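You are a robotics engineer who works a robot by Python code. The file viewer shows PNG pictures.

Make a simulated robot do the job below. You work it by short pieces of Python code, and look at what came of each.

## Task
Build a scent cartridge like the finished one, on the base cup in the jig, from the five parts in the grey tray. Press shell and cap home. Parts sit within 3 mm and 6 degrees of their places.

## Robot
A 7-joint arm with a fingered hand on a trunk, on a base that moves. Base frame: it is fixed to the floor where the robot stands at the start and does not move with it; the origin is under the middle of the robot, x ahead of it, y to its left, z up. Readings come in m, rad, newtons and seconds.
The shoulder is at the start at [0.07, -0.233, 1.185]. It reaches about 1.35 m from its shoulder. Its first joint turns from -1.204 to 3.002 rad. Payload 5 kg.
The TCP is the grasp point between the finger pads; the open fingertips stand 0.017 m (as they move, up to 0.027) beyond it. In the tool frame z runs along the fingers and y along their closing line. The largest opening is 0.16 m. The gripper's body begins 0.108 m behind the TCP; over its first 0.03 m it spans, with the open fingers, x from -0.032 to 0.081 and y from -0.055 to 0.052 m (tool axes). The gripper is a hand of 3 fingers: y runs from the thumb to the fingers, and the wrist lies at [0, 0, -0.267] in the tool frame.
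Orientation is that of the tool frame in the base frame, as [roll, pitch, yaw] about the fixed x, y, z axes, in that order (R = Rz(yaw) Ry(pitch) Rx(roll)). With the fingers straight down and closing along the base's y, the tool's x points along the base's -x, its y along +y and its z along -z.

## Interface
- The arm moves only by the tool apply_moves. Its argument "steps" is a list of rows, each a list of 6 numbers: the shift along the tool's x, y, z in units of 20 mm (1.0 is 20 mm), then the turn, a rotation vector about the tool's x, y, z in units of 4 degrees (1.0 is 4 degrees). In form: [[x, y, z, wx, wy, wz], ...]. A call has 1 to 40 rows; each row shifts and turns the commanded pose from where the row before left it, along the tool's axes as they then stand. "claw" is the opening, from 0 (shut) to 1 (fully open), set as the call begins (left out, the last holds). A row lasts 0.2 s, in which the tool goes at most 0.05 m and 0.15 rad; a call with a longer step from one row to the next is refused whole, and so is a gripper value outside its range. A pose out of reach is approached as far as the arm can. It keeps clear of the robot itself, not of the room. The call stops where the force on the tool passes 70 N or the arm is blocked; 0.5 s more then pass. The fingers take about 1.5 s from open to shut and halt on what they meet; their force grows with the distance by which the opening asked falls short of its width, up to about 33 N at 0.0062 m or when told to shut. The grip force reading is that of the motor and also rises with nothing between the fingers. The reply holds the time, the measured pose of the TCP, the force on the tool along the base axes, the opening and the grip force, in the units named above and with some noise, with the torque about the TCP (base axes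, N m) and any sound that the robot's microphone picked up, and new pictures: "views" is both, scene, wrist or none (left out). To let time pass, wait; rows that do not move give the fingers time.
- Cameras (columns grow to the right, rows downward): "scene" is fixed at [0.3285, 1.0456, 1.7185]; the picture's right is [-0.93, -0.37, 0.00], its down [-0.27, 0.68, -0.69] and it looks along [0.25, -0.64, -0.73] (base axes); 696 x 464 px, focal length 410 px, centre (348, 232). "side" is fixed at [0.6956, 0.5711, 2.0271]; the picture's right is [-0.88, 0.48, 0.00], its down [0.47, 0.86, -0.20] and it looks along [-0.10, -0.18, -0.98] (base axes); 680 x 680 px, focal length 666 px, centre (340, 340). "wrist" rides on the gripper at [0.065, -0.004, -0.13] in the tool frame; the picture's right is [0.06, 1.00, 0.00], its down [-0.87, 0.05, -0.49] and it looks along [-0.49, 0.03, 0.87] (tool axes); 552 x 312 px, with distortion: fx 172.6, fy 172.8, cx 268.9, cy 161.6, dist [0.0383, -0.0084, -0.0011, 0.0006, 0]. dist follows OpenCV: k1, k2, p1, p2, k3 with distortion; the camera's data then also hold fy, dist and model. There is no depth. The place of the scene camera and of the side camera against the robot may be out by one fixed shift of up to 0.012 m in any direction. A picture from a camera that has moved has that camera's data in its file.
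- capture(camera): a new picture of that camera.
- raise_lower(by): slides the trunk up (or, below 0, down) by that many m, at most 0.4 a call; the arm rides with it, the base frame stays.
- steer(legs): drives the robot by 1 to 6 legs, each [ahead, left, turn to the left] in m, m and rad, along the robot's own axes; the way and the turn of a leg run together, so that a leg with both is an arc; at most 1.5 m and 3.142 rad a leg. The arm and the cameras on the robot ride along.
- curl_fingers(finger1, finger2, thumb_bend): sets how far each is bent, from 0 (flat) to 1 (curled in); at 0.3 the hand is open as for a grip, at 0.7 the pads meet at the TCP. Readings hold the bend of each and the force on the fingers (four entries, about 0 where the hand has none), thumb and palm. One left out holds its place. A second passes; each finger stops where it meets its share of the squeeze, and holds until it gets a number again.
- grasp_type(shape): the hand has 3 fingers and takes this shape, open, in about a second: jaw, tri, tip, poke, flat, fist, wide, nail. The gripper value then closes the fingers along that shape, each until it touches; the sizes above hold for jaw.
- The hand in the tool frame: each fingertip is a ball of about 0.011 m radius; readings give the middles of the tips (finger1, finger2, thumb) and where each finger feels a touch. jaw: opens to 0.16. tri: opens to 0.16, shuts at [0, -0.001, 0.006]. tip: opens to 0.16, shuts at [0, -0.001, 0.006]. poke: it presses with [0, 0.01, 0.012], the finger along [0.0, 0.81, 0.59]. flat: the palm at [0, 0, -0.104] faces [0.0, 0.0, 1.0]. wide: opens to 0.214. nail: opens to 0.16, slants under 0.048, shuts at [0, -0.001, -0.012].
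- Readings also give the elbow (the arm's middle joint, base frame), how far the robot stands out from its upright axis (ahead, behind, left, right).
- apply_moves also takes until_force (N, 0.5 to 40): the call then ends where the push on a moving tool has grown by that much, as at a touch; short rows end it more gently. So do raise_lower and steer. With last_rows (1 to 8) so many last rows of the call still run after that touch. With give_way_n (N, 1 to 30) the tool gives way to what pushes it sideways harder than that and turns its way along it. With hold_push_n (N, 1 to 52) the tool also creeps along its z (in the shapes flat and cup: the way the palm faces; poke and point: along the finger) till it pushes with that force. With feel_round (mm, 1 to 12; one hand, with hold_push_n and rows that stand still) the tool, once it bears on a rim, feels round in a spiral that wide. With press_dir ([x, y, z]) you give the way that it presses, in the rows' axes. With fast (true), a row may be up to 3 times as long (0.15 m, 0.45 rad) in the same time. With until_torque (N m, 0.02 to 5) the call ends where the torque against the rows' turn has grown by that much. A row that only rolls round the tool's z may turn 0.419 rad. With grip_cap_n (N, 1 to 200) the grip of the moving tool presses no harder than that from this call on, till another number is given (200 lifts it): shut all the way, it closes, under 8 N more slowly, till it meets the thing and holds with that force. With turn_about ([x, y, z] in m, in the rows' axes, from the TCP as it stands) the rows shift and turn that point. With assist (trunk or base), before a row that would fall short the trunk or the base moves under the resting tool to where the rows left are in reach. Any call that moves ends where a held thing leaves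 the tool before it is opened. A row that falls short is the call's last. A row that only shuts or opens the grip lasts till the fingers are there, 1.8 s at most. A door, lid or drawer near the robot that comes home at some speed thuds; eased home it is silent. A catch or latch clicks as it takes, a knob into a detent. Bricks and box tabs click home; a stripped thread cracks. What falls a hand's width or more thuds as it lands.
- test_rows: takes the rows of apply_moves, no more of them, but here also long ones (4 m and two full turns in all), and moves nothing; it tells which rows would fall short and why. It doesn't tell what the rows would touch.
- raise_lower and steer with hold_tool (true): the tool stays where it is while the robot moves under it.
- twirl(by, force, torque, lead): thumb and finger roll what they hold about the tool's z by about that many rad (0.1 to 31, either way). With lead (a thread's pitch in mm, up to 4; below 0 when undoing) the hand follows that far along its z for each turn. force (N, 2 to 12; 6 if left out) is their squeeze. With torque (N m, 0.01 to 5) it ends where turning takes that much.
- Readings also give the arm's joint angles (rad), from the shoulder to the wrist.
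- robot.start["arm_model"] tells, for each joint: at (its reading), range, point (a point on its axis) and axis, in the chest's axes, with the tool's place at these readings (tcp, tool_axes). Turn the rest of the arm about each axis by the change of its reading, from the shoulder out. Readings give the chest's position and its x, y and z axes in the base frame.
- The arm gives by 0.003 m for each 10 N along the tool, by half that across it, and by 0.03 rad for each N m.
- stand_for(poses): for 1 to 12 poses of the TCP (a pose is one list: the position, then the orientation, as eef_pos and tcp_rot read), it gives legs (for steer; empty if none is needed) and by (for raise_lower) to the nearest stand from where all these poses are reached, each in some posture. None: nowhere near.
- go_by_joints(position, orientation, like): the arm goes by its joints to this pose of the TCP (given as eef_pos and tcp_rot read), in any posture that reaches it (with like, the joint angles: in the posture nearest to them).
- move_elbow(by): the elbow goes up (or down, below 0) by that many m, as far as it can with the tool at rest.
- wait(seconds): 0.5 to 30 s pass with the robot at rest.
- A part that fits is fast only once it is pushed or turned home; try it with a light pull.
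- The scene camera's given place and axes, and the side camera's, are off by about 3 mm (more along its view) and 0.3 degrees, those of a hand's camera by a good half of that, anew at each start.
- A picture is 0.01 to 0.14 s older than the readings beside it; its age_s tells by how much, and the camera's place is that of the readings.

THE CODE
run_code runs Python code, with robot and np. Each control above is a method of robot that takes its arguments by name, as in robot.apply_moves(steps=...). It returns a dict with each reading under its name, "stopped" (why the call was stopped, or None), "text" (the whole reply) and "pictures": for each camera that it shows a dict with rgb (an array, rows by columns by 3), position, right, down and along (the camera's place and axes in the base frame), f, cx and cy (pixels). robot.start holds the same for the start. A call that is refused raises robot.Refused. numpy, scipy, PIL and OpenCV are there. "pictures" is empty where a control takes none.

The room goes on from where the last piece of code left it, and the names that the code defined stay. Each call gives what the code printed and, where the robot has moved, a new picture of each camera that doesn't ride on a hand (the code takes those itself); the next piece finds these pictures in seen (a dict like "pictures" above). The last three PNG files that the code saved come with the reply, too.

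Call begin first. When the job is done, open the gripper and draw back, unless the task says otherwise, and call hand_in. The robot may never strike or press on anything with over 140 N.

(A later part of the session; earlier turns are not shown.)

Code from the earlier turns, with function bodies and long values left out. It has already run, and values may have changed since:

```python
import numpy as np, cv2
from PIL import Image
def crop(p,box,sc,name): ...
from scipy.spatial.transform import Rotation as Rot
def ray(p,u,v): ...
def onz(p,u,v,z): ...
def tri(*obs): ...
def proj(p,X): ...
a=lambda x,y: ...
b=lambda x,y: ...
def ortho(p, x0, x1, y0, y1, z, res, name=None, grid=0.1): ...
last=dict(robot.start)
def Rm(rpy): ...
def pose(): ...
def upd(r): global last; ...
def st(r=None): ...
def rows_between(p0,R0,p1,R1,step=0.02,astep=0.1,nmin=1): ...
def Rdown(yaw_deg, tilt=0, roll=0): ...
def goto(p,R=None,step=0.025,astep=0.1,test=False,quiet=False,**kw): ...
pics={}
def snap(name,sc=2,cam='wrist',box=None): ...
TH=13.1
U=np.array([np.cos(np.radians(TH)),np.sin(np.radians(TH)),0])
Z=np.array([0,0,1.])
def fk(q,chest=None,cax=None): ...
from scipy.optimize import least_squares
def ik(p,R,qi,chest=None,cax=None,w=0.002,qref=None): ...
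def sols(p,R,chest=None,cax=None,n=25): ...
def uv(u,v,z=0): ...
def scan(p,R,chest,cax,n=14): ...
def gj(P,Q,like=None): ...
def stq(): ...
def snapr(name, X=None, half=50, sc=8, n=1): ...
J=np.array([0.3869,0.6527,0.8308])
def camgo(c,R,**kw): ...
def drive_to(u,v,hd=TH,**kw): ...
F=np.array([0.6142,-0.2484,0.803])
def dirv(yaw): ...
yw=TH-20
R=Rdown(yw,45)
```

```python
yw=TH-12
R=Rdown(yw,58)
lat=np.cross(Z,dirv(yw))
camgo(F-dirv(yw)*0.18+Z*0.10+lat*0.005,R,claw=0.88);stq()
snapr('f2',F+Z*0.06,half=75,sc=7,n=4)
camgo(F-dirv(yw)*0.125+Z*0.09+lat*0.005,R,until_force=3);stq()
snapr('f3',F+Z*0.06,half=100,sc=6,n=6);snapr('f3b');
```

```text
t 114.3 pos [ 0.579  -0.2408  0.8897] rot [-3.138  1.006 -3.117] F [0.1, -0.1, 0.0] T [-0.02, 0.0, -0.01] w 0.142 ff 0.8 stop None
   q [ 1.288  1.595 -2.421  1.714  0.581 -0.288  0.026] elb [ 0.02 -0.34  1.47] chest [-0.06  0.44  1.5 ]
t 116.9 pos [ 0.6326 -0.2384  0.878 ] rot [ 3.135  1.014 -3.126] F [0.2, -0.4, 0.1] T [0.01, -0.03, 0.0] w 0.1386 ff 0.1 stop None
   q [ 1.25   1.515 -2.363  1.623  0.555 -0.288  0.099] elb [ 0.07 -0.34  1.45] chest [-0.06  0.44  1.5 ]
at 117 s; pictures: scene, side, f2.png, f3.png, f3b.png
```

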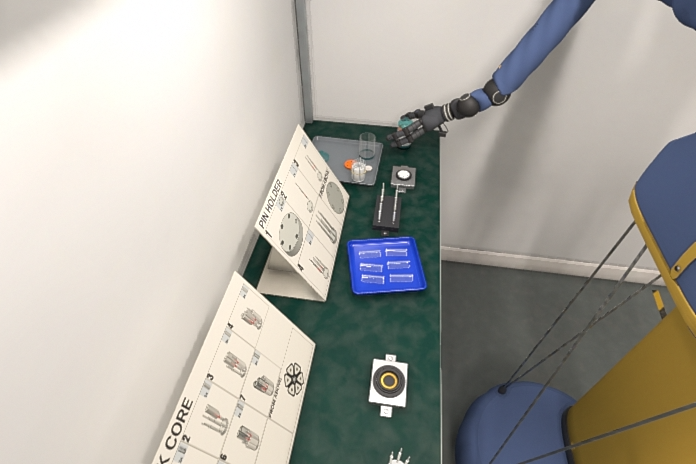

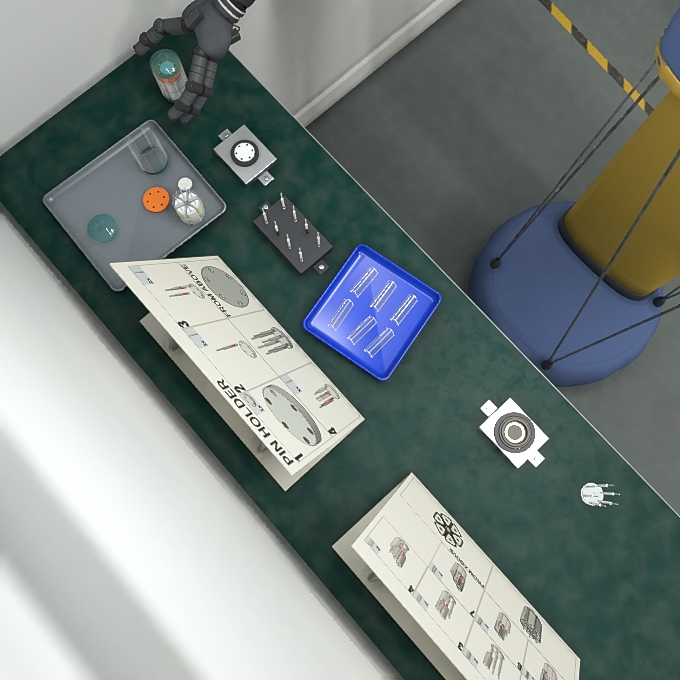

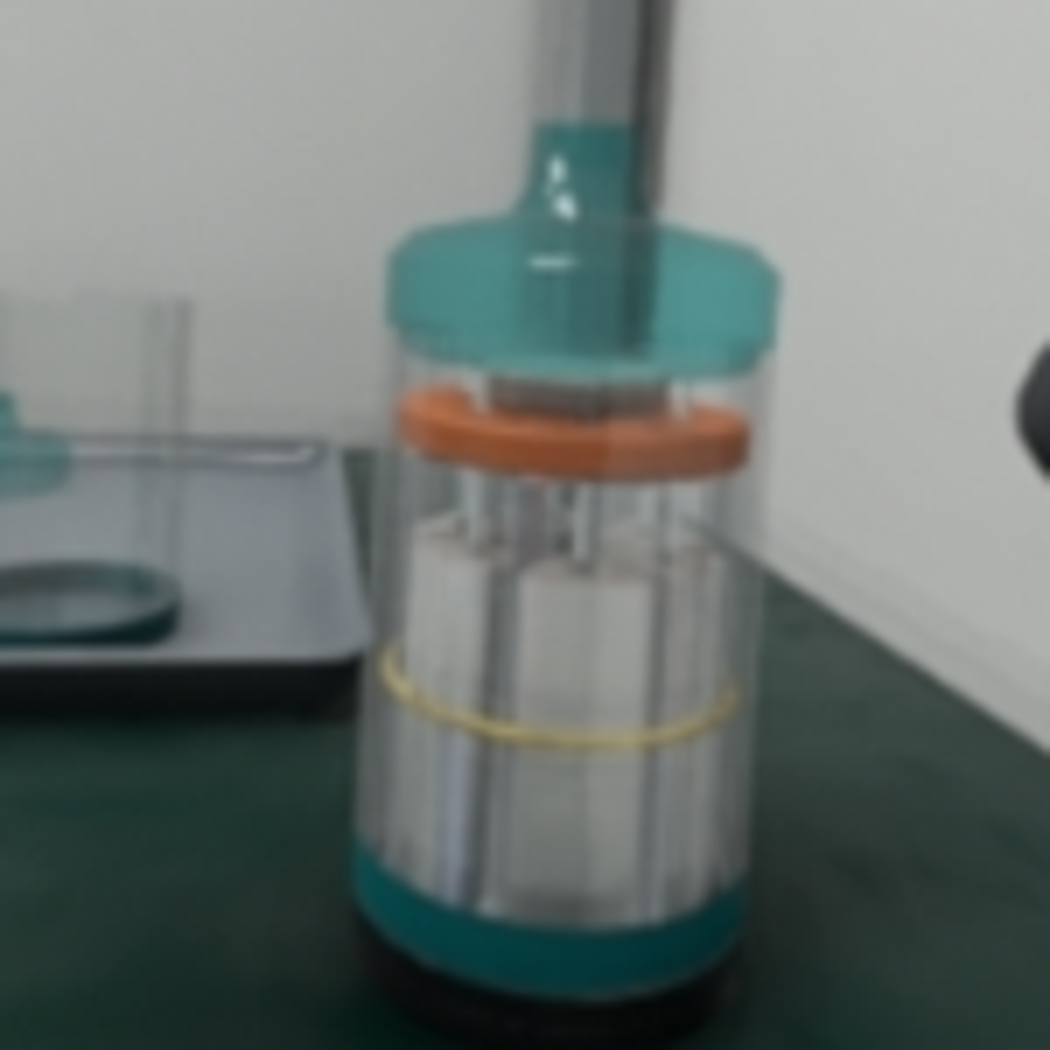

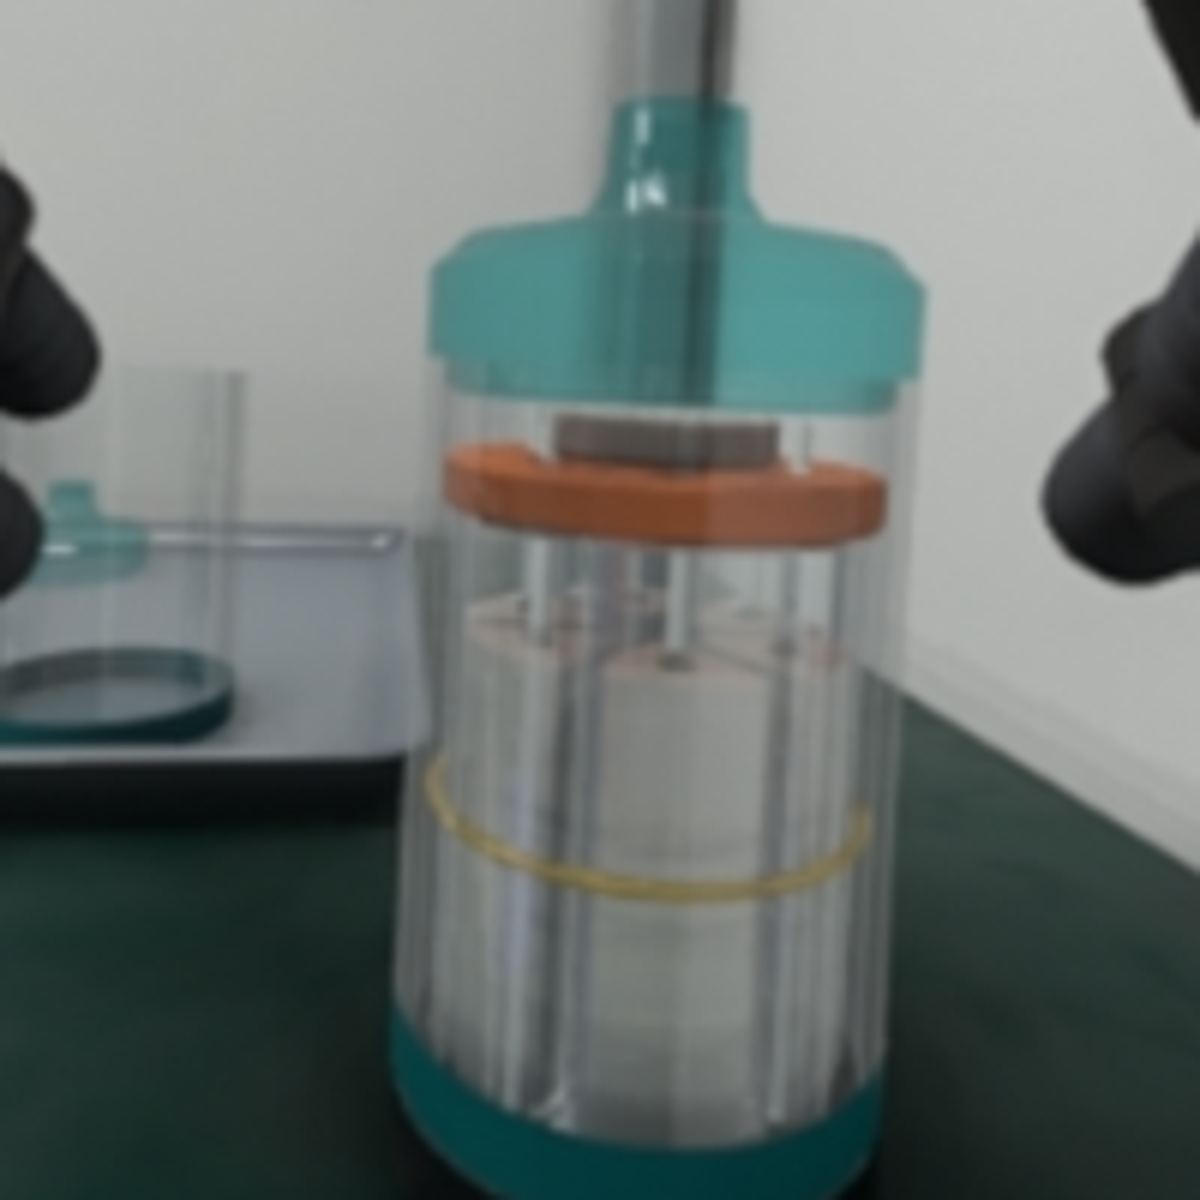

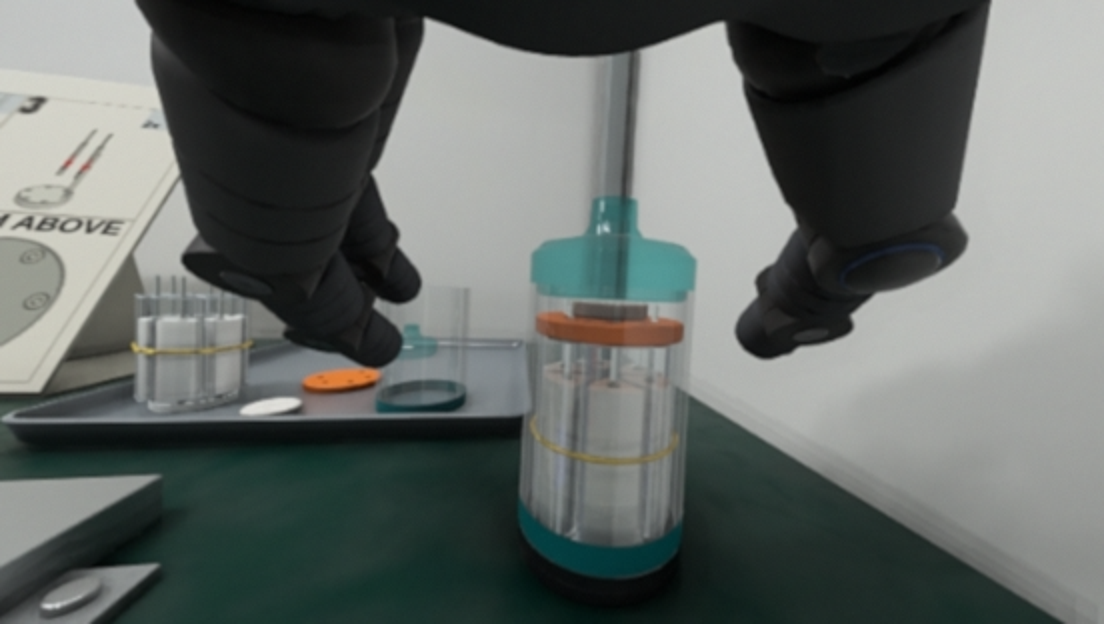

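```python
camgo(F-dirv(yw)*0.2+Z*0.11+lat*0.005,R)
camgo(F-dirv(yw)*0.2+Z*0.25+lat*0.03,Rdown(yw,45));stq()
def px(name,x,y):
    p=pics[name];b=p['box'];sc=p['sc']
    return (p,b[2]-x/sc-0.5,b[3]-y/sc-0.5)
print(tri(px('f0',540,445),px('f1',590,183),px('f2',585,124),px('f3',682,103)))
print(tri(px('f0',535,487),px('f1',567,418),px('f2',580,378),px('f3',667,418)))
def rect(p,O,ex,ey,xr,yr,res=0.00015,name=None,grid=0.005,lab=0.01,gain=1.0):
    xs=np.arange(xr[0],xr[1],res);ys=np.arange(yr[1],yr[0],-res)
    X,Y=np.meshgrid(xs,ys)
    P=O+X.reshape(-1,1)*ex+Y.reshape(-1,1)*ey
    uv_=proj(p,P).astype(np.float32).reshape(X.shape+(2,))
    im=cv2.remap(np.clip(np.asarray(p['rgb'],float)*gain,0,255).astype(np.uint8),uv_[...,0],uv_[...,1],cv2.INTER_CUBIC);im=np.ascontiguousarray(im)
    if grid:
        ov=im.copy()
        for x in np.arange(np.ceil(xr[0]/grid-1e-6)*grid,xr[1],grid):
            c=int(round((x-xr[0])/res));cv2.line(ov,(c,0),(c,im.shape[0]),(255,0,255),1)
        for y in np.arange(np.ceil(yr[0]/grid-1e-6)*grid,yr[1],grid):
            c=int(round((yr[1]-y)/res));cv2.line(ov,(0,c),(im.shape[1],c),(255,0,255),1)
        im=cv2.addWeighted(im,0.7,ov,0.3,0)
        for x in np.arange(np.ceil(xr[0]/lab-1e-6)*lab,xr[1],lab):
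            cv2.putText(im,'%d'%round(x*1000),(int(round((x-xr[0])/res))+1,12),0,0.4,(255,0,0),1)
        for y in np.arange(np.ceil(yr[0]/lab-1e-6)*lab,yr[1],lab):
            cv2.putText(im,'%d'%round(y*1000),(1,int(round((yr[1]-y)/res))-1),0,0.4,(255,0,0),1)
    if name: Image.fromarray(im).save(name+'.png')
    return im
def vrect(p,A,xr=(-0.04,0.04),zr=(0.79,0.94),**kw):
    d=np.r_[A[:2]-p['position'][:2],0];d/=np.linalg.norm(d)
    return rect(p,np.r_[A[:2],0],np.cross(d,Z),Z,xr,zr,**kw)
def hrect(p,A,z,h=0.04,**kw):
    # up = +x, right = -y
    return rect(p,np.r_[A[:2],z],np.array([0,-1.,0]),np.array([1.,0,0]),(-h,h),(-h,h),**kw)
FA=tri(px('f0',540,445),px('f1',590,183),px('f2',585,124),px('f3',682,103))[0]
Image.fromarray(np.hstack([vrect(pics['f3'],FA),vrect(pics['f2'],FA)])).save('a.png')
```

```text
t 118.1 pos [ 0.5601 -0.2402  0.8978] rot [ 3.139  1.013 -3.124] F [-0.1, 0.2, 0.6] T [0.0, 0.01, -0.01] w 0.1386 ff 0.1 stop None
t 119.6 pos [ 0.5485 -0.2154  1.0078] rot [-3.14   0.783 -3.128] F [-0.6, -0.3, 0.8] T [0.03, 0.01, 0.01] w 0.1386 ff 0.1 stop None
   q [ 1.326  1.84  -2.039  1.96  -0.082 -0.326  0.051] elb [-0.09 -0.33  1.54] chest [-0.06  0.44  1.53]
(array([ 0.6094, -0.2558,  0.9215]), [0.0007431168462143931, 0.00011047671340466934, 0.0007115393356080857, 4.8411457368485254e-06])
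(array([ 0.6115, -0.2564,  0.8851]), [0.00124233270087748, 0.0014546296108744823, 0.00038606595217549166, 0.00021056332723726564])
at 120 s; pictures: scene, side, a.png
```

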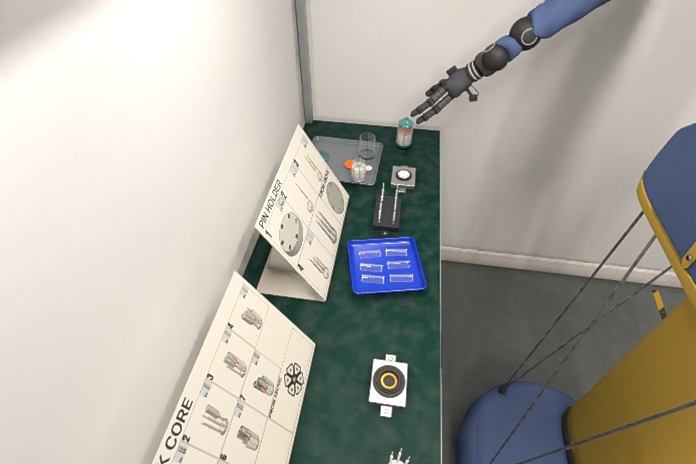

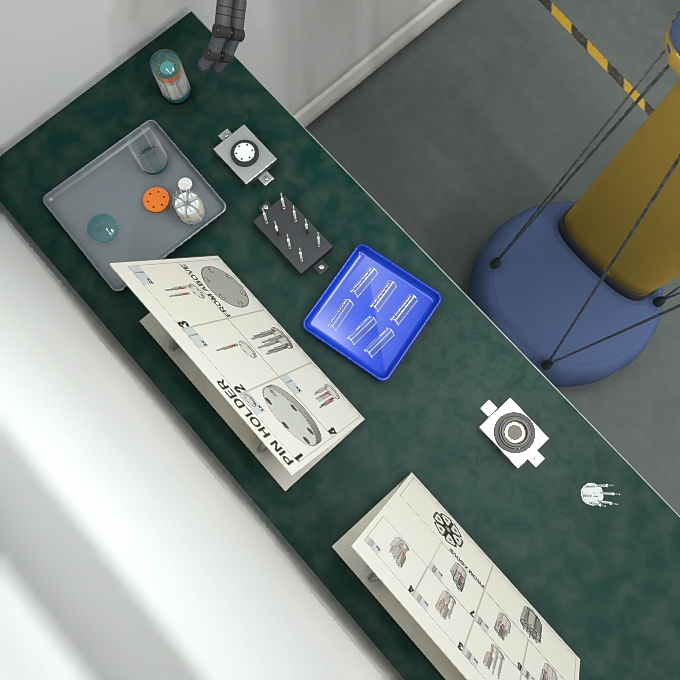

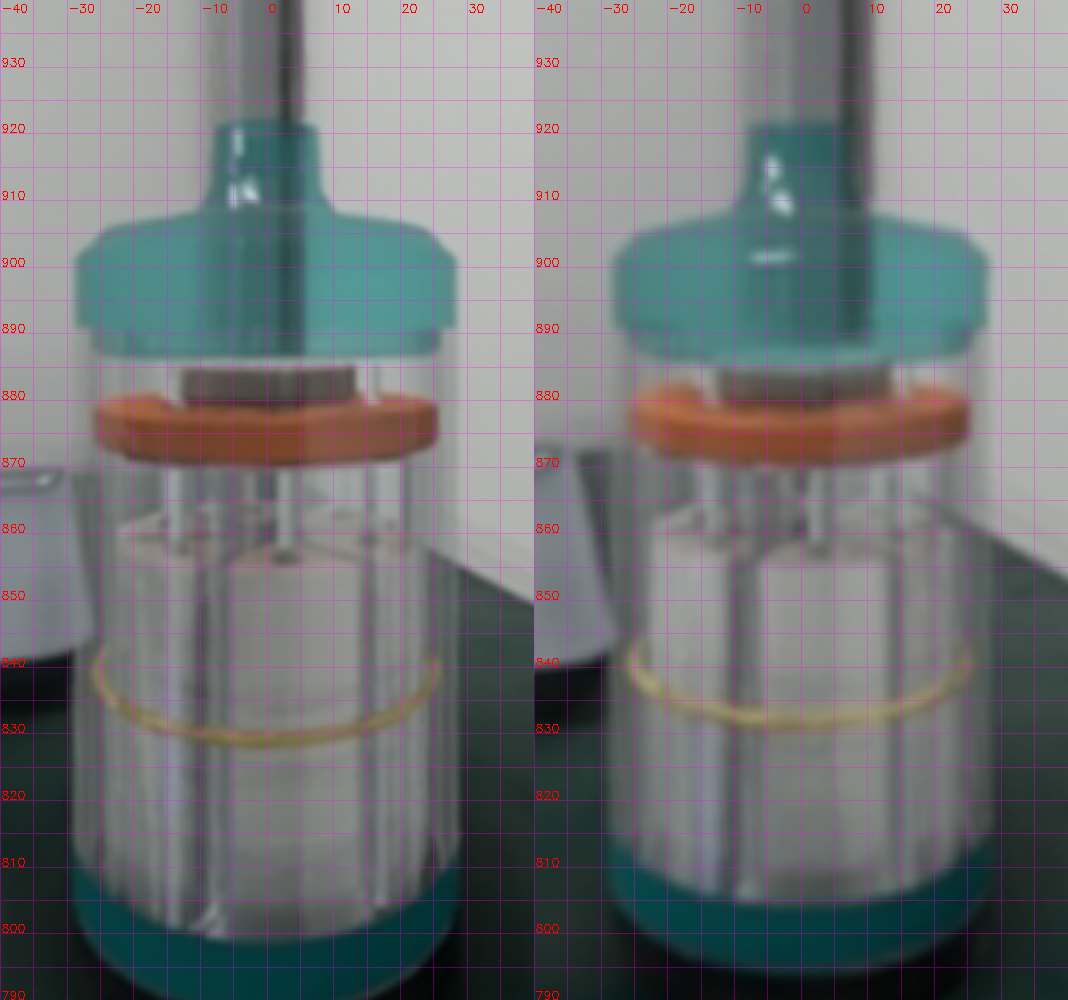

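```python
CORE=np.array([0.699,-0.012,0.805]);ORG=np.array([0.750,-0.069,0.811]);PAD=np.array([0.684,-0.075,0.81]);SHELL=np.array([0.717,-0.149,0.805])
R=Rdown(TH,50)
camgo(uv(0.42,-0.22,1.05),R);stq()
camgo(uv(0.46,-0.22,0.92),R,until_force=3);stq()
snapr('c0');snapr('c1',CORE+Z*0.035,half=50,sc=9,n=6);snapr('c2',(ORG+PAD)/2,half=50,sc=9,n=6);
```

```text
t 121.3 pos [ 0.5985 -0.0836  1.0154] rot [-3.132  0.874 -2.9  ] F [0.4, -0.2, 0.7] T [0.02, -0.01, 0.0] w 0.1386 ff 0.1 stop None
   q [ 1.337  1.719 -2.059  2.019  0.026 -0.33  -0.082] elb [-0.03 -0.34  1.51] chest [-0.05  0.44  1.52]
t 127.1 pos [ 0.6307 -0.0739  0.8892] rot [-3.139  0.872 -2.912] F [0.6, 0.3, 1.2] T [0.0, 0.01, 0.01] w 0.1386 ff 0.0 stop None
   q [ 1.171  1.477 -2.147  1.803  0.293 -0.33  -0.035] elb [ 0.09 -0.34  1.47] chest [-0.05  0.44  1.52]
at 127 s; pictures: scene, side, c0.png, c1.png, c2.png
```

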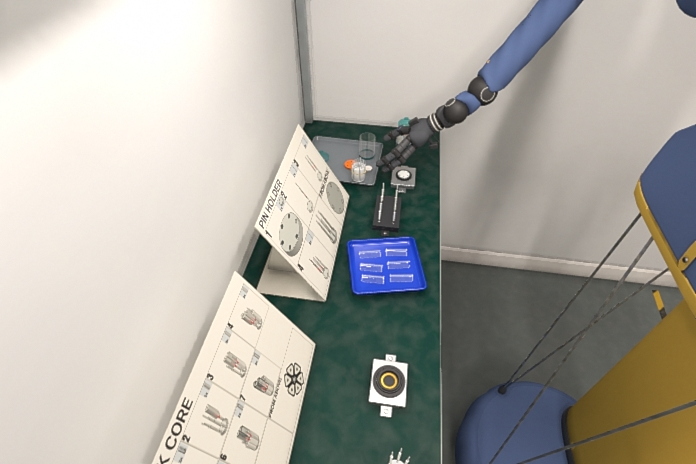

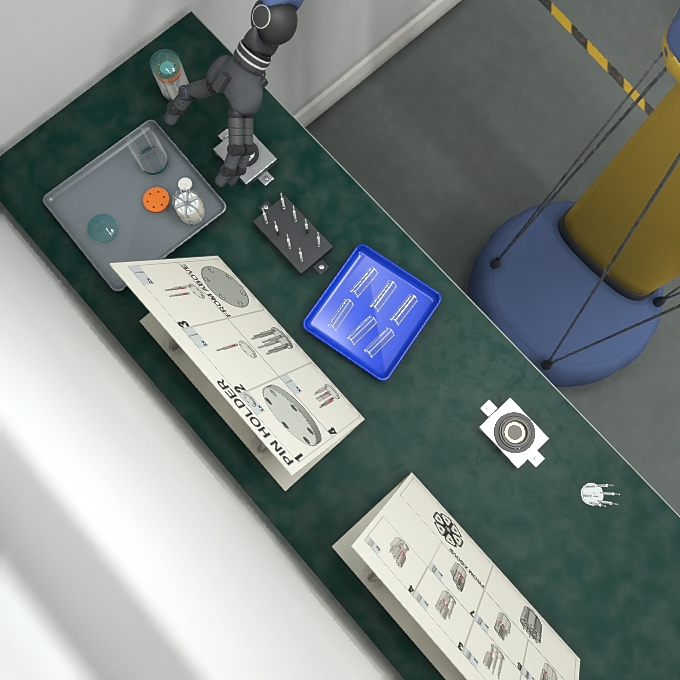

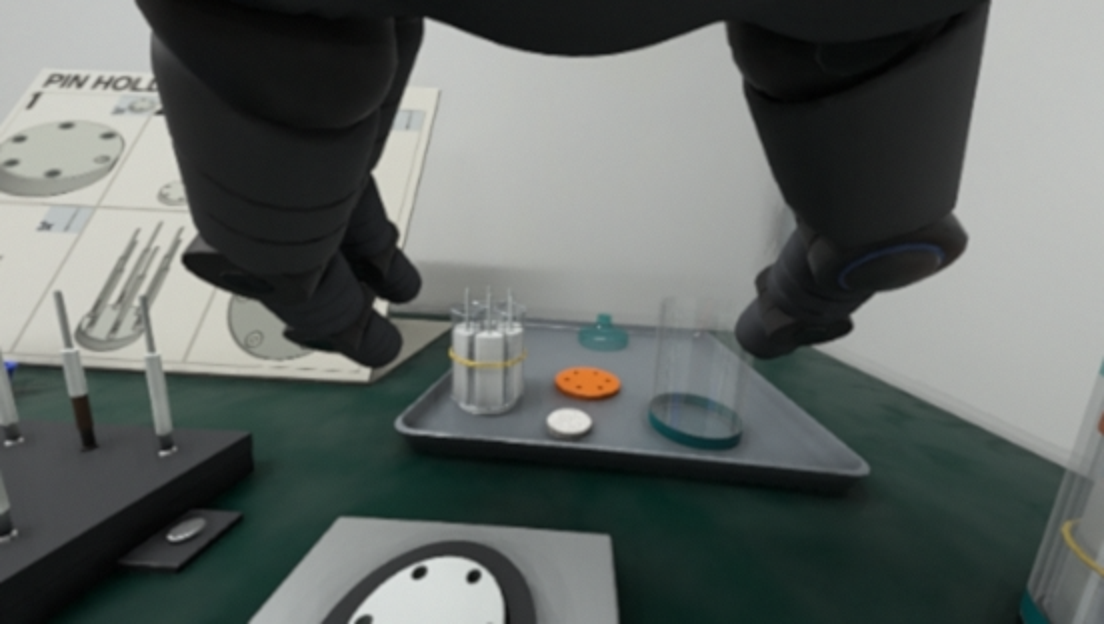

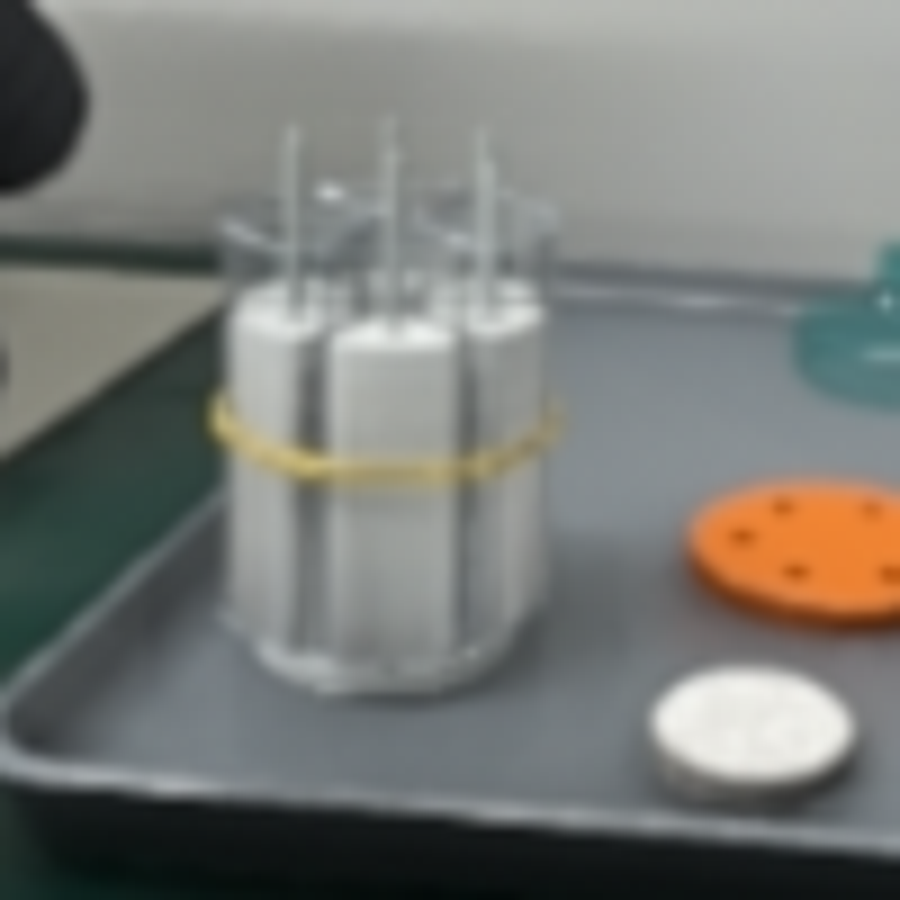

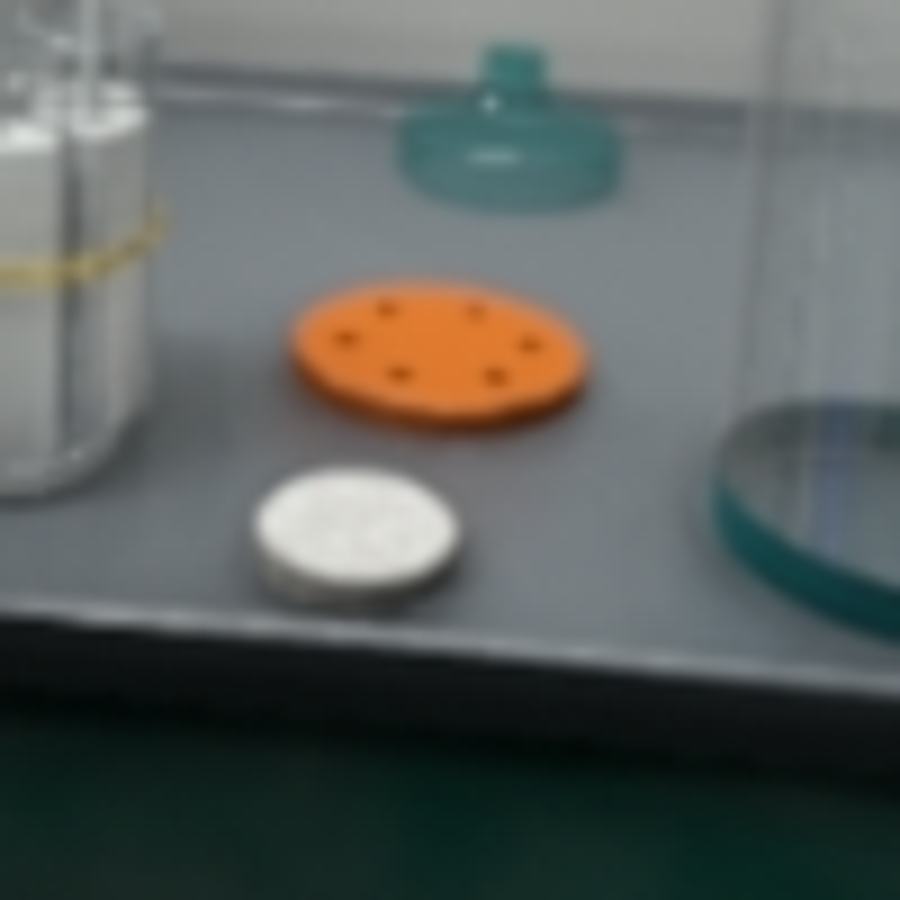

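```python
camgo(uv(0.44,-0.22,1.05),R);stq()
goto(uv(0.66,-0.23,1.0),Rdown(TH));stq()
def settle(n=2):
    r=upd(robot.apply_moves(steps=[[0]*6]*n));return r
for i,(dy,z) in enumerate([(0,0.93),(-60,0.94),(-110,0.94),(60,0.94),(120,0.94),(170,0.96)]):
    goto(np.r_[ORG[:2],z]-U*0.015,Rdown(TH+dy),astep=0.14);stq();settle()
    snapr('o%d'%i,ORG,half=80,sc=6,n=4)
    if last['stopped']:break
Image.fromarray(np.vstack([np.hstack([np.array(Image.open('o%d.png'%(i+3*j)).resize((480,480))) for i in range(3)]) for j in range(2)])).save('a.png')
```

```text
t 128.9 pos [ 0.6166 -0.0794  1.0152] rot [ 3.129  0.87  -2.925] F [-0.5, 0.3, -0.4] T [-0.02, -0.01, 0.02] w 0.1386 ff 0.1 stop None
   q [ 1.232  1.695 -1.925  2.004 -0.005 -0.33  -0.03 ] elb [-0.01 -0.34  1.51] chest [-0.05  0.44  1.51]
t 131.2 pos [ 0.6948 -0.0728  1.001 ] rot [ 3.137  0.001 -2.907] F [0.0, -0.4, -0.1] T [0.01, -0.03, -0.01] w 0.1386 ff 0.0 stop None
   q [ 1.44   1.225 -1.682  1.464 -1.326 -0.021  0.246] elb [ 0.24 -0.29  1.47] chest [-0.05  0.44  1.5 ]
t 132.6 pos [ 0.738  -0.0737  0.9289] rot [-3.138  0.001 -2.917] F [0.2, -0.2, -0.7] T [-0.04, 0.03, -0.02] w 0.1386 ff 0.0 stop None
   q [ 1.367  1.115 -1.724  1.278 -1.218 -0.002  0.187] elb [ 0.3  -0.26  1.44] chest [-0.05  0.44  1.5 ]
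t 135.1 pos [ 0.7344 -0.0734  0.941 ] rot [-3.14   0.002  2.318] F [-0.1, -0.5, 0.4] T [0.07, 0.0, -0.01] w 0.1386 ff 0.1 stop None
   q [ 1.311  1.129 -1.597  1.286 -1.283 -0.04   1.218] elb [ 0.29 -0.27  1.43] chest [-0.05  0.44  1.5 ]
t 137.4 pos [ 0.7341 -0.0721  0.9411] rot [3.136 0.    1.45 ] F [-0.1, 0.7, 0.5] T [0.03, -0.03, 0.01] w 0.1386 ff 0.1 stop None
   q [ 1.269  1.131 -1.531  1.285 -1.304 -0.066  2.077] elb [ 0.29 -0.27  1.42] chest [-0.05  0.44  1.5 ]
t 142.8 pos [ 0.7357 -0.0738  0.94  ] rot [-3.139  0.006 -1.863] F [0.7, -0.8, -0.9] T [-0.02, -0.05, 0.02] w 0.1386 ff 0.0 stop None
   q [ 1.499  1.119 -1.895  1.311 -1.178  0.063 -0.826] elb [ 0.3  -0.26  1.46] chest [-0.05  0.44  1.5 ]
t 145.2 pos [ 0.7351 -0.0722  0.9413] rot [ 3.138 -0.001 -0.822] F [-0.7, -0.4, 0.5] T [0.01, 0.01, -0.02] w 0.1386 ff 0.1 stop None
   q [ 1.597  1.101 -2.049  1.328 -1.131  0.108 -1.827] elb [ 0.31 -0.26  1.48] chest [-0.05  0.44  1.49]
t 147.6 pos [ 0.7333 -0.0719  0.9599] rot [3.141 0.001 0.057] F [-0.2, -0.8, 0.2] T [0.0, -0.04, -0.02] w 0.1386 ff 0.1 stop None
   q [ 1.744  1.091 -2.22   1.368 -1.1    0.169 -2.665] elb [ 0.31 -0.26  1.51] chest [-0.05  0.44  1.48]
at 148 s; pictures: scene, side, o4.png, o5.png, a.png
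```

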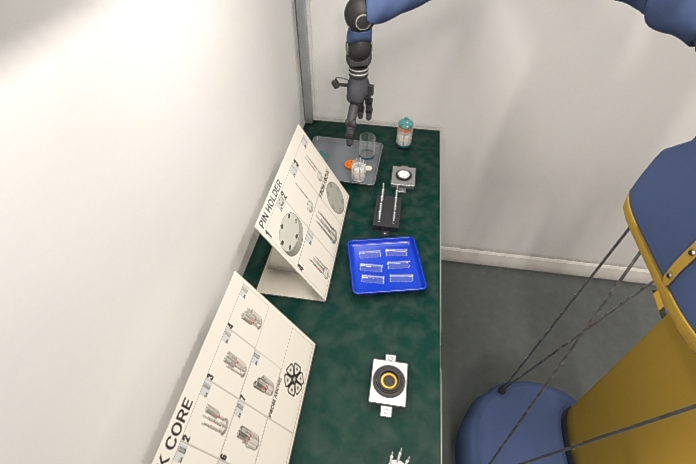

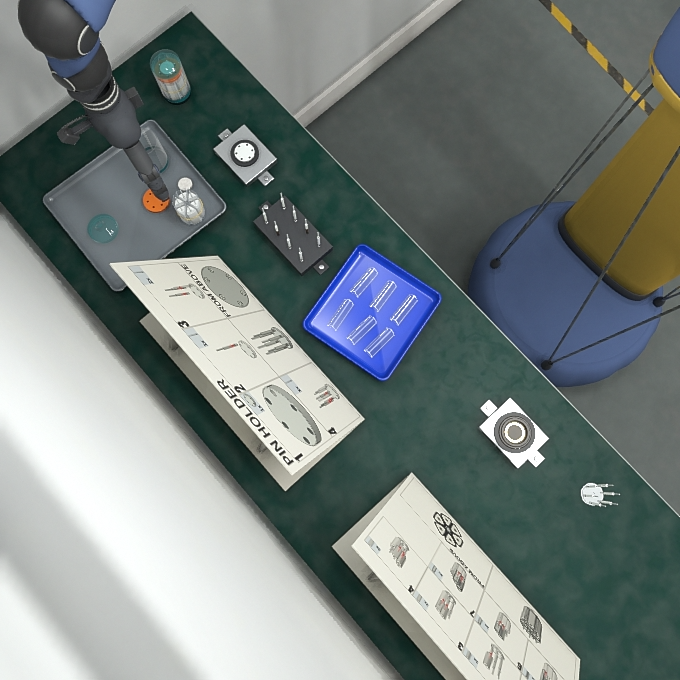

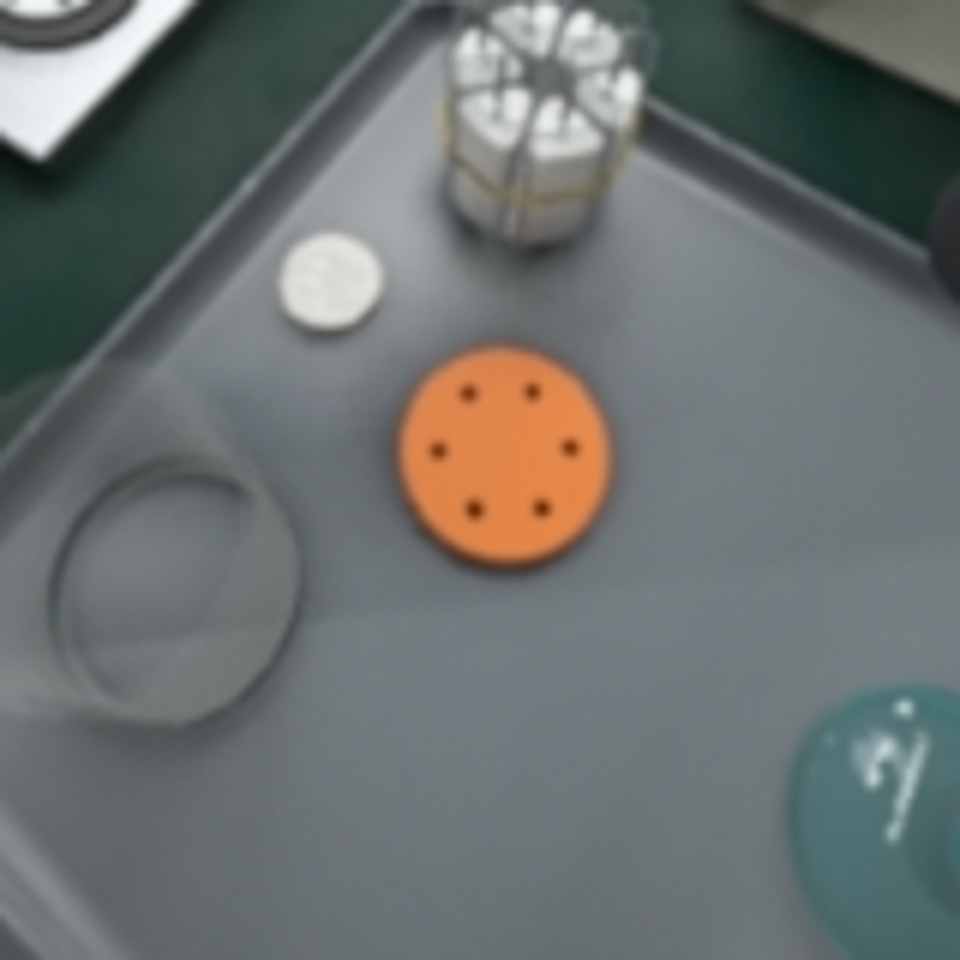

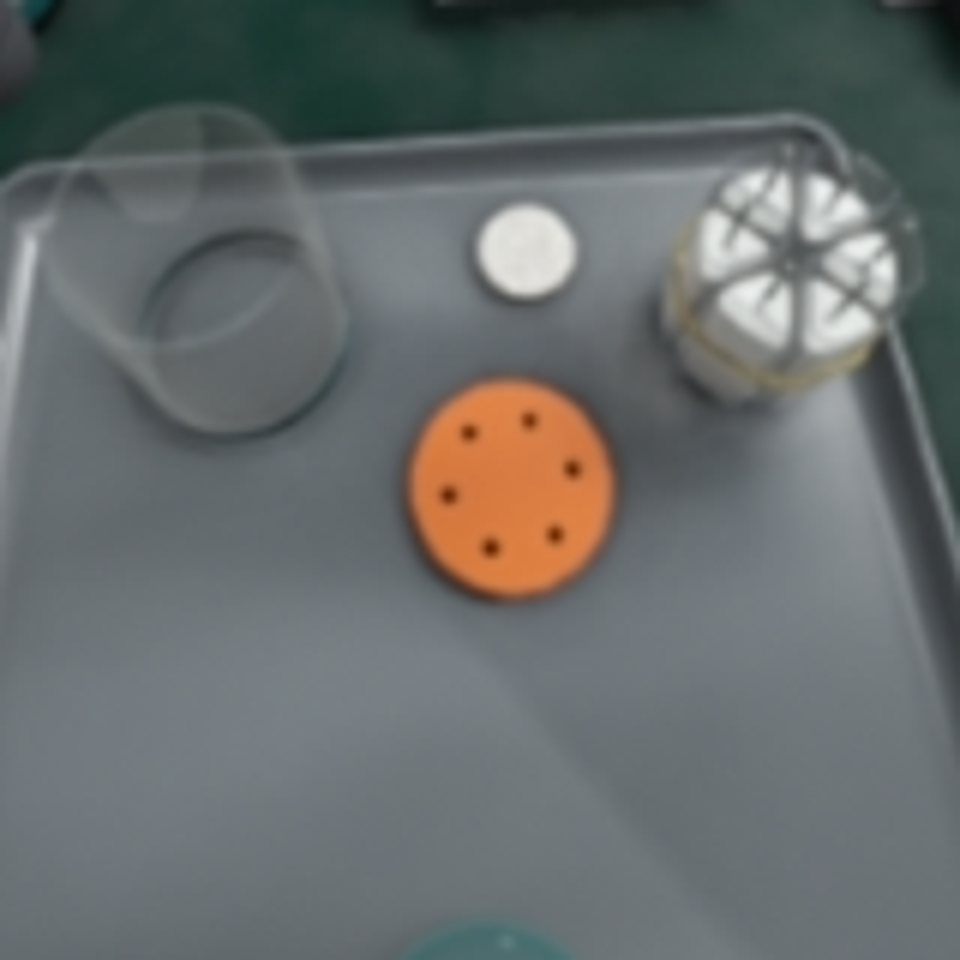

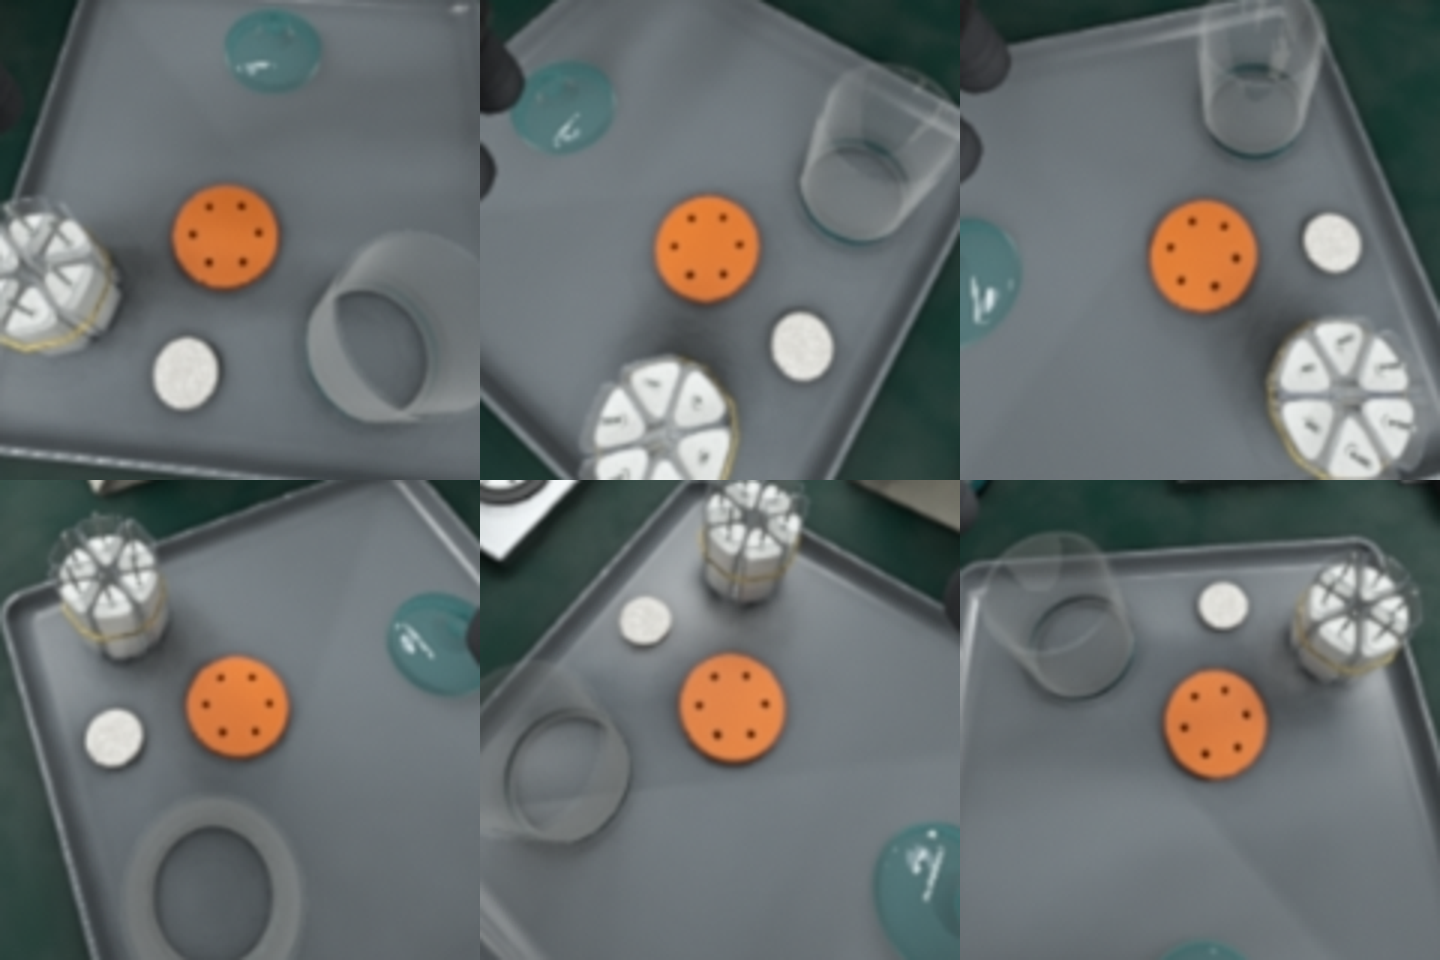

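```python
goto(np.r_[ORG[:2],0.98]-U*0.05,Rdown(TH+60),astep=0.14);goto(np.r_[ORG[:2],0.98]-U*0.05,Rdown(TH),astep=0.14);stq()
A=[]
for i in range(6):
    r=upd(robot.wait(seconds=0.5));c=robot.capture(camera='wrist')['pictures']['wrist'];c2=robot.capture(camera='wrist')['pictures']['wrist']
    print(r['eef_pos'],r['tcp_rot'],c['position'],c['along'],c2['position'],c2['along'])
from scipy import ndimage as ndi
def holes(p,box=None):
    im=np.asarray(p['rgb'],float);o=(im[...,0]-im[...,2]>60)&(im[...,0]>1.35*im[...,1])
    lb,n=ndi.label(o);k=np.argmax(np.bincount(lb.ravel())[1:])+1;m=ndi.binary_fill_holes(lb==k)
    mi=ndi.binary_erosion(m,iterations=2)
    g=im[...,0];bg=ndi.grey_closing(g,size=(7,7));d=(bg-g)*mi;ds=ndi.gaussian_filter(d,0.7)
    pk=np.argwhere((ds==ndi.maximum_filter(ds,5))&(ds>8));pk=sorted(pk,key=lambda x:-ds[x[0],x[1]])[:6]
    out=[]
    for y,x in pk:
        w_=np.clip(d[y-3:y+4,x-3:x+4]-0.2*d[y,x],0,None);yy,xx=np.mgrid[-3:4,-3:4]
        out.append([x+(w_*xx).sum()/w_.sum(),y+(w_*yy).sum()/w_.sum()])
    return np.array(out)
for n in ['o0','o1','o2','o3','o4','o5','t1']:
    p=pics[n];h=holes(p);W=np.array([onz(p,*x,0.81) for x in h]);c=W.mean(0);d=W-c
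    print(n,len(h),c,np.linalg.norm(d,axis=1).mean().round(5),np.degrees(np.angle(np.sum(np.exp(6j*np.arctan2(d[:,1],d[:,0]))))/6).round(2))
```

```text
t 151.4 pos [ 0.7031 -0.0804  0.9785] rot [-3.141  0.003 -1.862] F [0.3, -0.3, 0.8] T [-0.01, -0.02, 0.0] w 0.1386 ff 0.0 stop None
t 153.4 pos [ 0.7017 -0.0824  0.9794] rot [-3.135 -0.004 -2.917] F [0.4, 0.0, 0.1] T [-0.01, 0.01, -0.01] w 0.1386 ff 0.0 stop None
   q [ 1.574  1.206 -1.871  1.443 -1.278  0.028  0.26 ] elb [ 0.26 -0.28  1.47] chest [-0.05  0.44  1.48]
[0.7017, -0.0823, 0.9795] [-3.136, -0.003, -2.913] [ 0.6396 -0.0992  1.1102] [ 0.4696  0.1378 -0.8721] [ 0.6396 -0.0992  1.1102] [ 0.4696  0.1378 -0.8721]
[0.7017, -0.0823, 0.9795] [-3.136, -0.003, -2.913] [ 0.6396 -0.0993  1.1101] [ 0.4695  0.1379 -0.8721] [ 0.6396 -0.0993  1.1101] [ 0.4695  0.1379 -0.8721]
[0.7017, -0.0823, 0.9795] [-3.136, -0.003, -2.913] [ 0.6396 -0.0993  1.1101] [ 0.4695  0.138  -0.8721] [ 0.6396 -0.0993  1.1101] [ 0.4695  0.138  -0.8721]
[0.7017, -0.0823, 0.9794] [-3.136, -0.003, -2.913] [ 0.6396 -0.0993  1.1101] [ 0.4695  0.138  -0.8721] [ 0.6396 -0.0993  1.1101] [ 0.4695  0.138  -0.8721]
[0.7017, -0.0823, 0.9794] [-3.136, -0.003, -2.913] [ 0.6396 -0.0993  1.1101] [ 0.4695  0.138  -0.8721] [ 0.6396 -0.0993  1.1101] [ 0.4695  0.138  -0.8721]
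[0.7017, -0.0823, 0.9794] [-3.136, -0.003, -2.913] [ 0.6396 -0.0992  1.1101] [ 0.4695  0.138  -0.8721] [ 0.6396 -0.0992  1.1101] [ 0.4695  0.138  -0.8721]
o0 6 [ 0.7509 -0.0631  0.81  ] 0.01637 -12.17
o1 6 [ 0.7504 -0.0619  0.81  ] 0.01637 -12.08
o2 6 [ 0.7471 -0.0618  0.81  ] 0.01627 -12.15
o3 6 [ 0.7526 -0.0619  0.81  ] 0.01636 -12.14
o4 6 [ 0.7514 -0.0588  0.81  ] 0.01627 -12.12
o5 6 [ 0.7511 -0.0585  0.81  ] 0.01626 -12.3
t1 6 [ 0.7502 -0.0639  0.81  ] 0.01633 -12.53
at 156 s; pictures: scene, side
```

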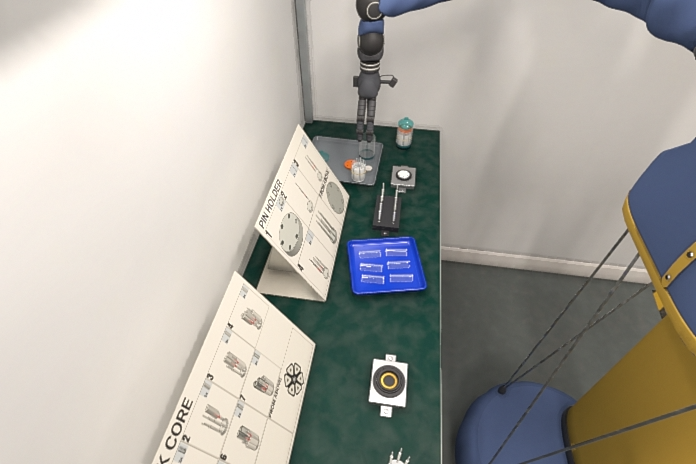

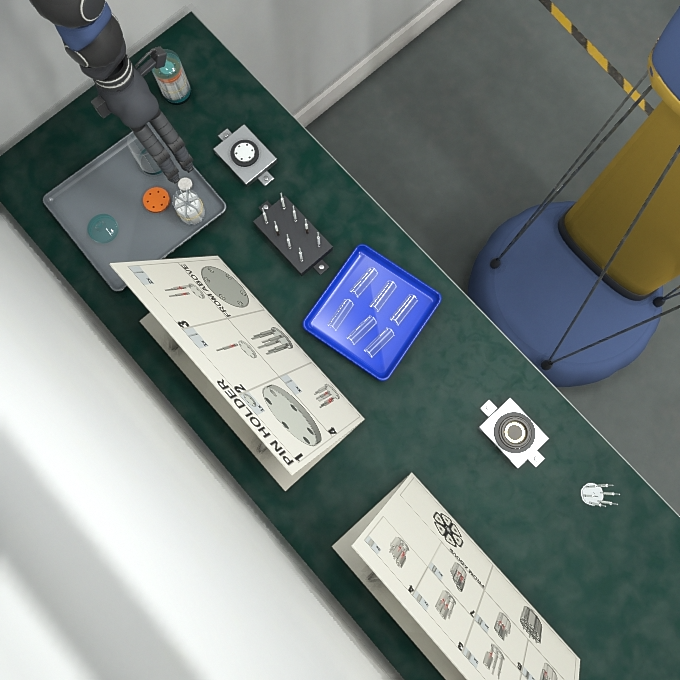

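```python
CAL=np.zeros(6)
def cal(p,x=None):
    x=CAL if x is None else x
    q=dict(p);B=np.stack([p['right'],p['down'],p['along']],1)
    q['position']=p['position']+B@x[:3];B2=B@Rot.from_rotvec(x[3:6]).as_matrix()
    q['right'],q['down'],q['along']=B2.T;return q
def norm_xy(p,uv_):
    K=np.array([[p['f'],0,p['cx']],[0,p['fy'],p['cy']],[0,0,1]])
    return cv2.undistortPoints(np.array(uv_,float).reshape(-1,1,2),K,np.array(p['dist'])).reshape(-1,2)
def back(p,uv_,z):
    n=norm_xy(p,uv_);d=n[:,:1]*p['right']+n[:,1:]*p['down']+p['along']
    return p['position']+d*((z-p['position'][2])/d[:,2:3])
def edges(p,c,z,r,chan,sign,w=0.004,angs=None,thr=0.3):
    g=chan(np.asarray(p['rgb'],float));angs=np.radians(np.arange(0,360,10) if angs is None else angs)
    rs=np.linspace(r-w,r+w,41);out=[];S_=[]
    for a_ in angs:
        P=np.c_[c[0]+rs*np.cos(a_),c[1]+rs*np.sin(a_),np.full(41,z)];q=proj(p,P)
        if q[:,0].min()<1 or q[:,1].min()<1 or q[:,0].max()>g.shape[1]-2 or q[:,1].max()>g.shape[0]-2: continue
        v_=ndi.map_coordinates(g,[q[:,1],q[:,0]],order=3,mode='nearest');d=ndi.gaussian_filter1d(v_,2,order=1,mode='nearest')*sign
        k=np.argmax(d)
        if 1<k<39:
            dk=0.5*(d[k-1]-d[k+1])/(d[k-1]-2*d[k]+d[k+1]);out.append(q[k]+dk*(q[k+1]-q[k-1])/2);S_.append(d[k])
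    out=np.array(out);S_=np.array(S_)
    return out[S_>thr*np.percentile(S_,80)]
def fitc(W):
    f=lambda x:np.hypot(W[:,0]-x[0],W[:,1]-x[1])-x[2]
    r=least_squares(f,[W[:,0].mean(),W[:,1].mean(),0.02],loss='soft_l1',f_scale=0.0003);return r.x,np.std(r.fun)
def circ(p,c,z,r,chan,sign,it=3,w=0.004,**kw):
    for i in range(it):
        e=edges(p,c,z,r,chan,sign,w=w if i==0 else min(w,0.003),**kw);x,sd=fitc(back(p,e,z));c=x[:2];r=x[2]
    return x,sd,e
gray=lambda im:im.mean(2);yel=lambda im:im[...,0]-im[...,2]
obsH={n:holes(pics[n]) for n in ['o0','o1','o2','o3','o4','o5','t1','c2']}
obsP={}
for n in ['o0','o1','o2','o3','o4','o5','t1']:
    x,sd,e=circ(pics[n],[0.685,-0.069],0.809,0.013,gray,-1,w=0.008);obsP[n]=e;print(n,x,round(sd,5),len(e))
obsB={}
for n in ['j1','j2','j3']:
    x,sd,e=circ(pics[n],[0.385,0.649],0.829,0.0145,yel,1,w=0.006);obsB[n]=e;print(n,x,round(sd,5),len(e))
Image.fromarray(np.hstack([hrect(pics[n],J,0.829,res=0.0002) for n in ['j1','j2','j3']])).save('a.png')
```

```text
o0 [ 0.6871 -0.0645  0.0137] 0.0001 36
o1 [ 0.6864 -0.0637  0.0139] 9e-05 36
o2 [ 0.6832 -0.0637  0.0137] 9e-05 36
o3 [ 0.6887 -0.0635  0.0137] 0.00011 36
o4 [ 0.6875 -0.0603  0.0135] 0.00018 36
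o5 [ 0.6872 -0.0601  0.0138] 0.00015 36
t1 [ 0.6865 -0.0656  0.0138] 0.00013 36
j1 [0.3787 0.6558 0.0125] 8e-05 36
j2 [0.3796 0.6562 0.0128] 7e-05 36
j3 [0.381  0.6497 0.0158] 0.00177 17
at 156 s; pictures: a.png
```

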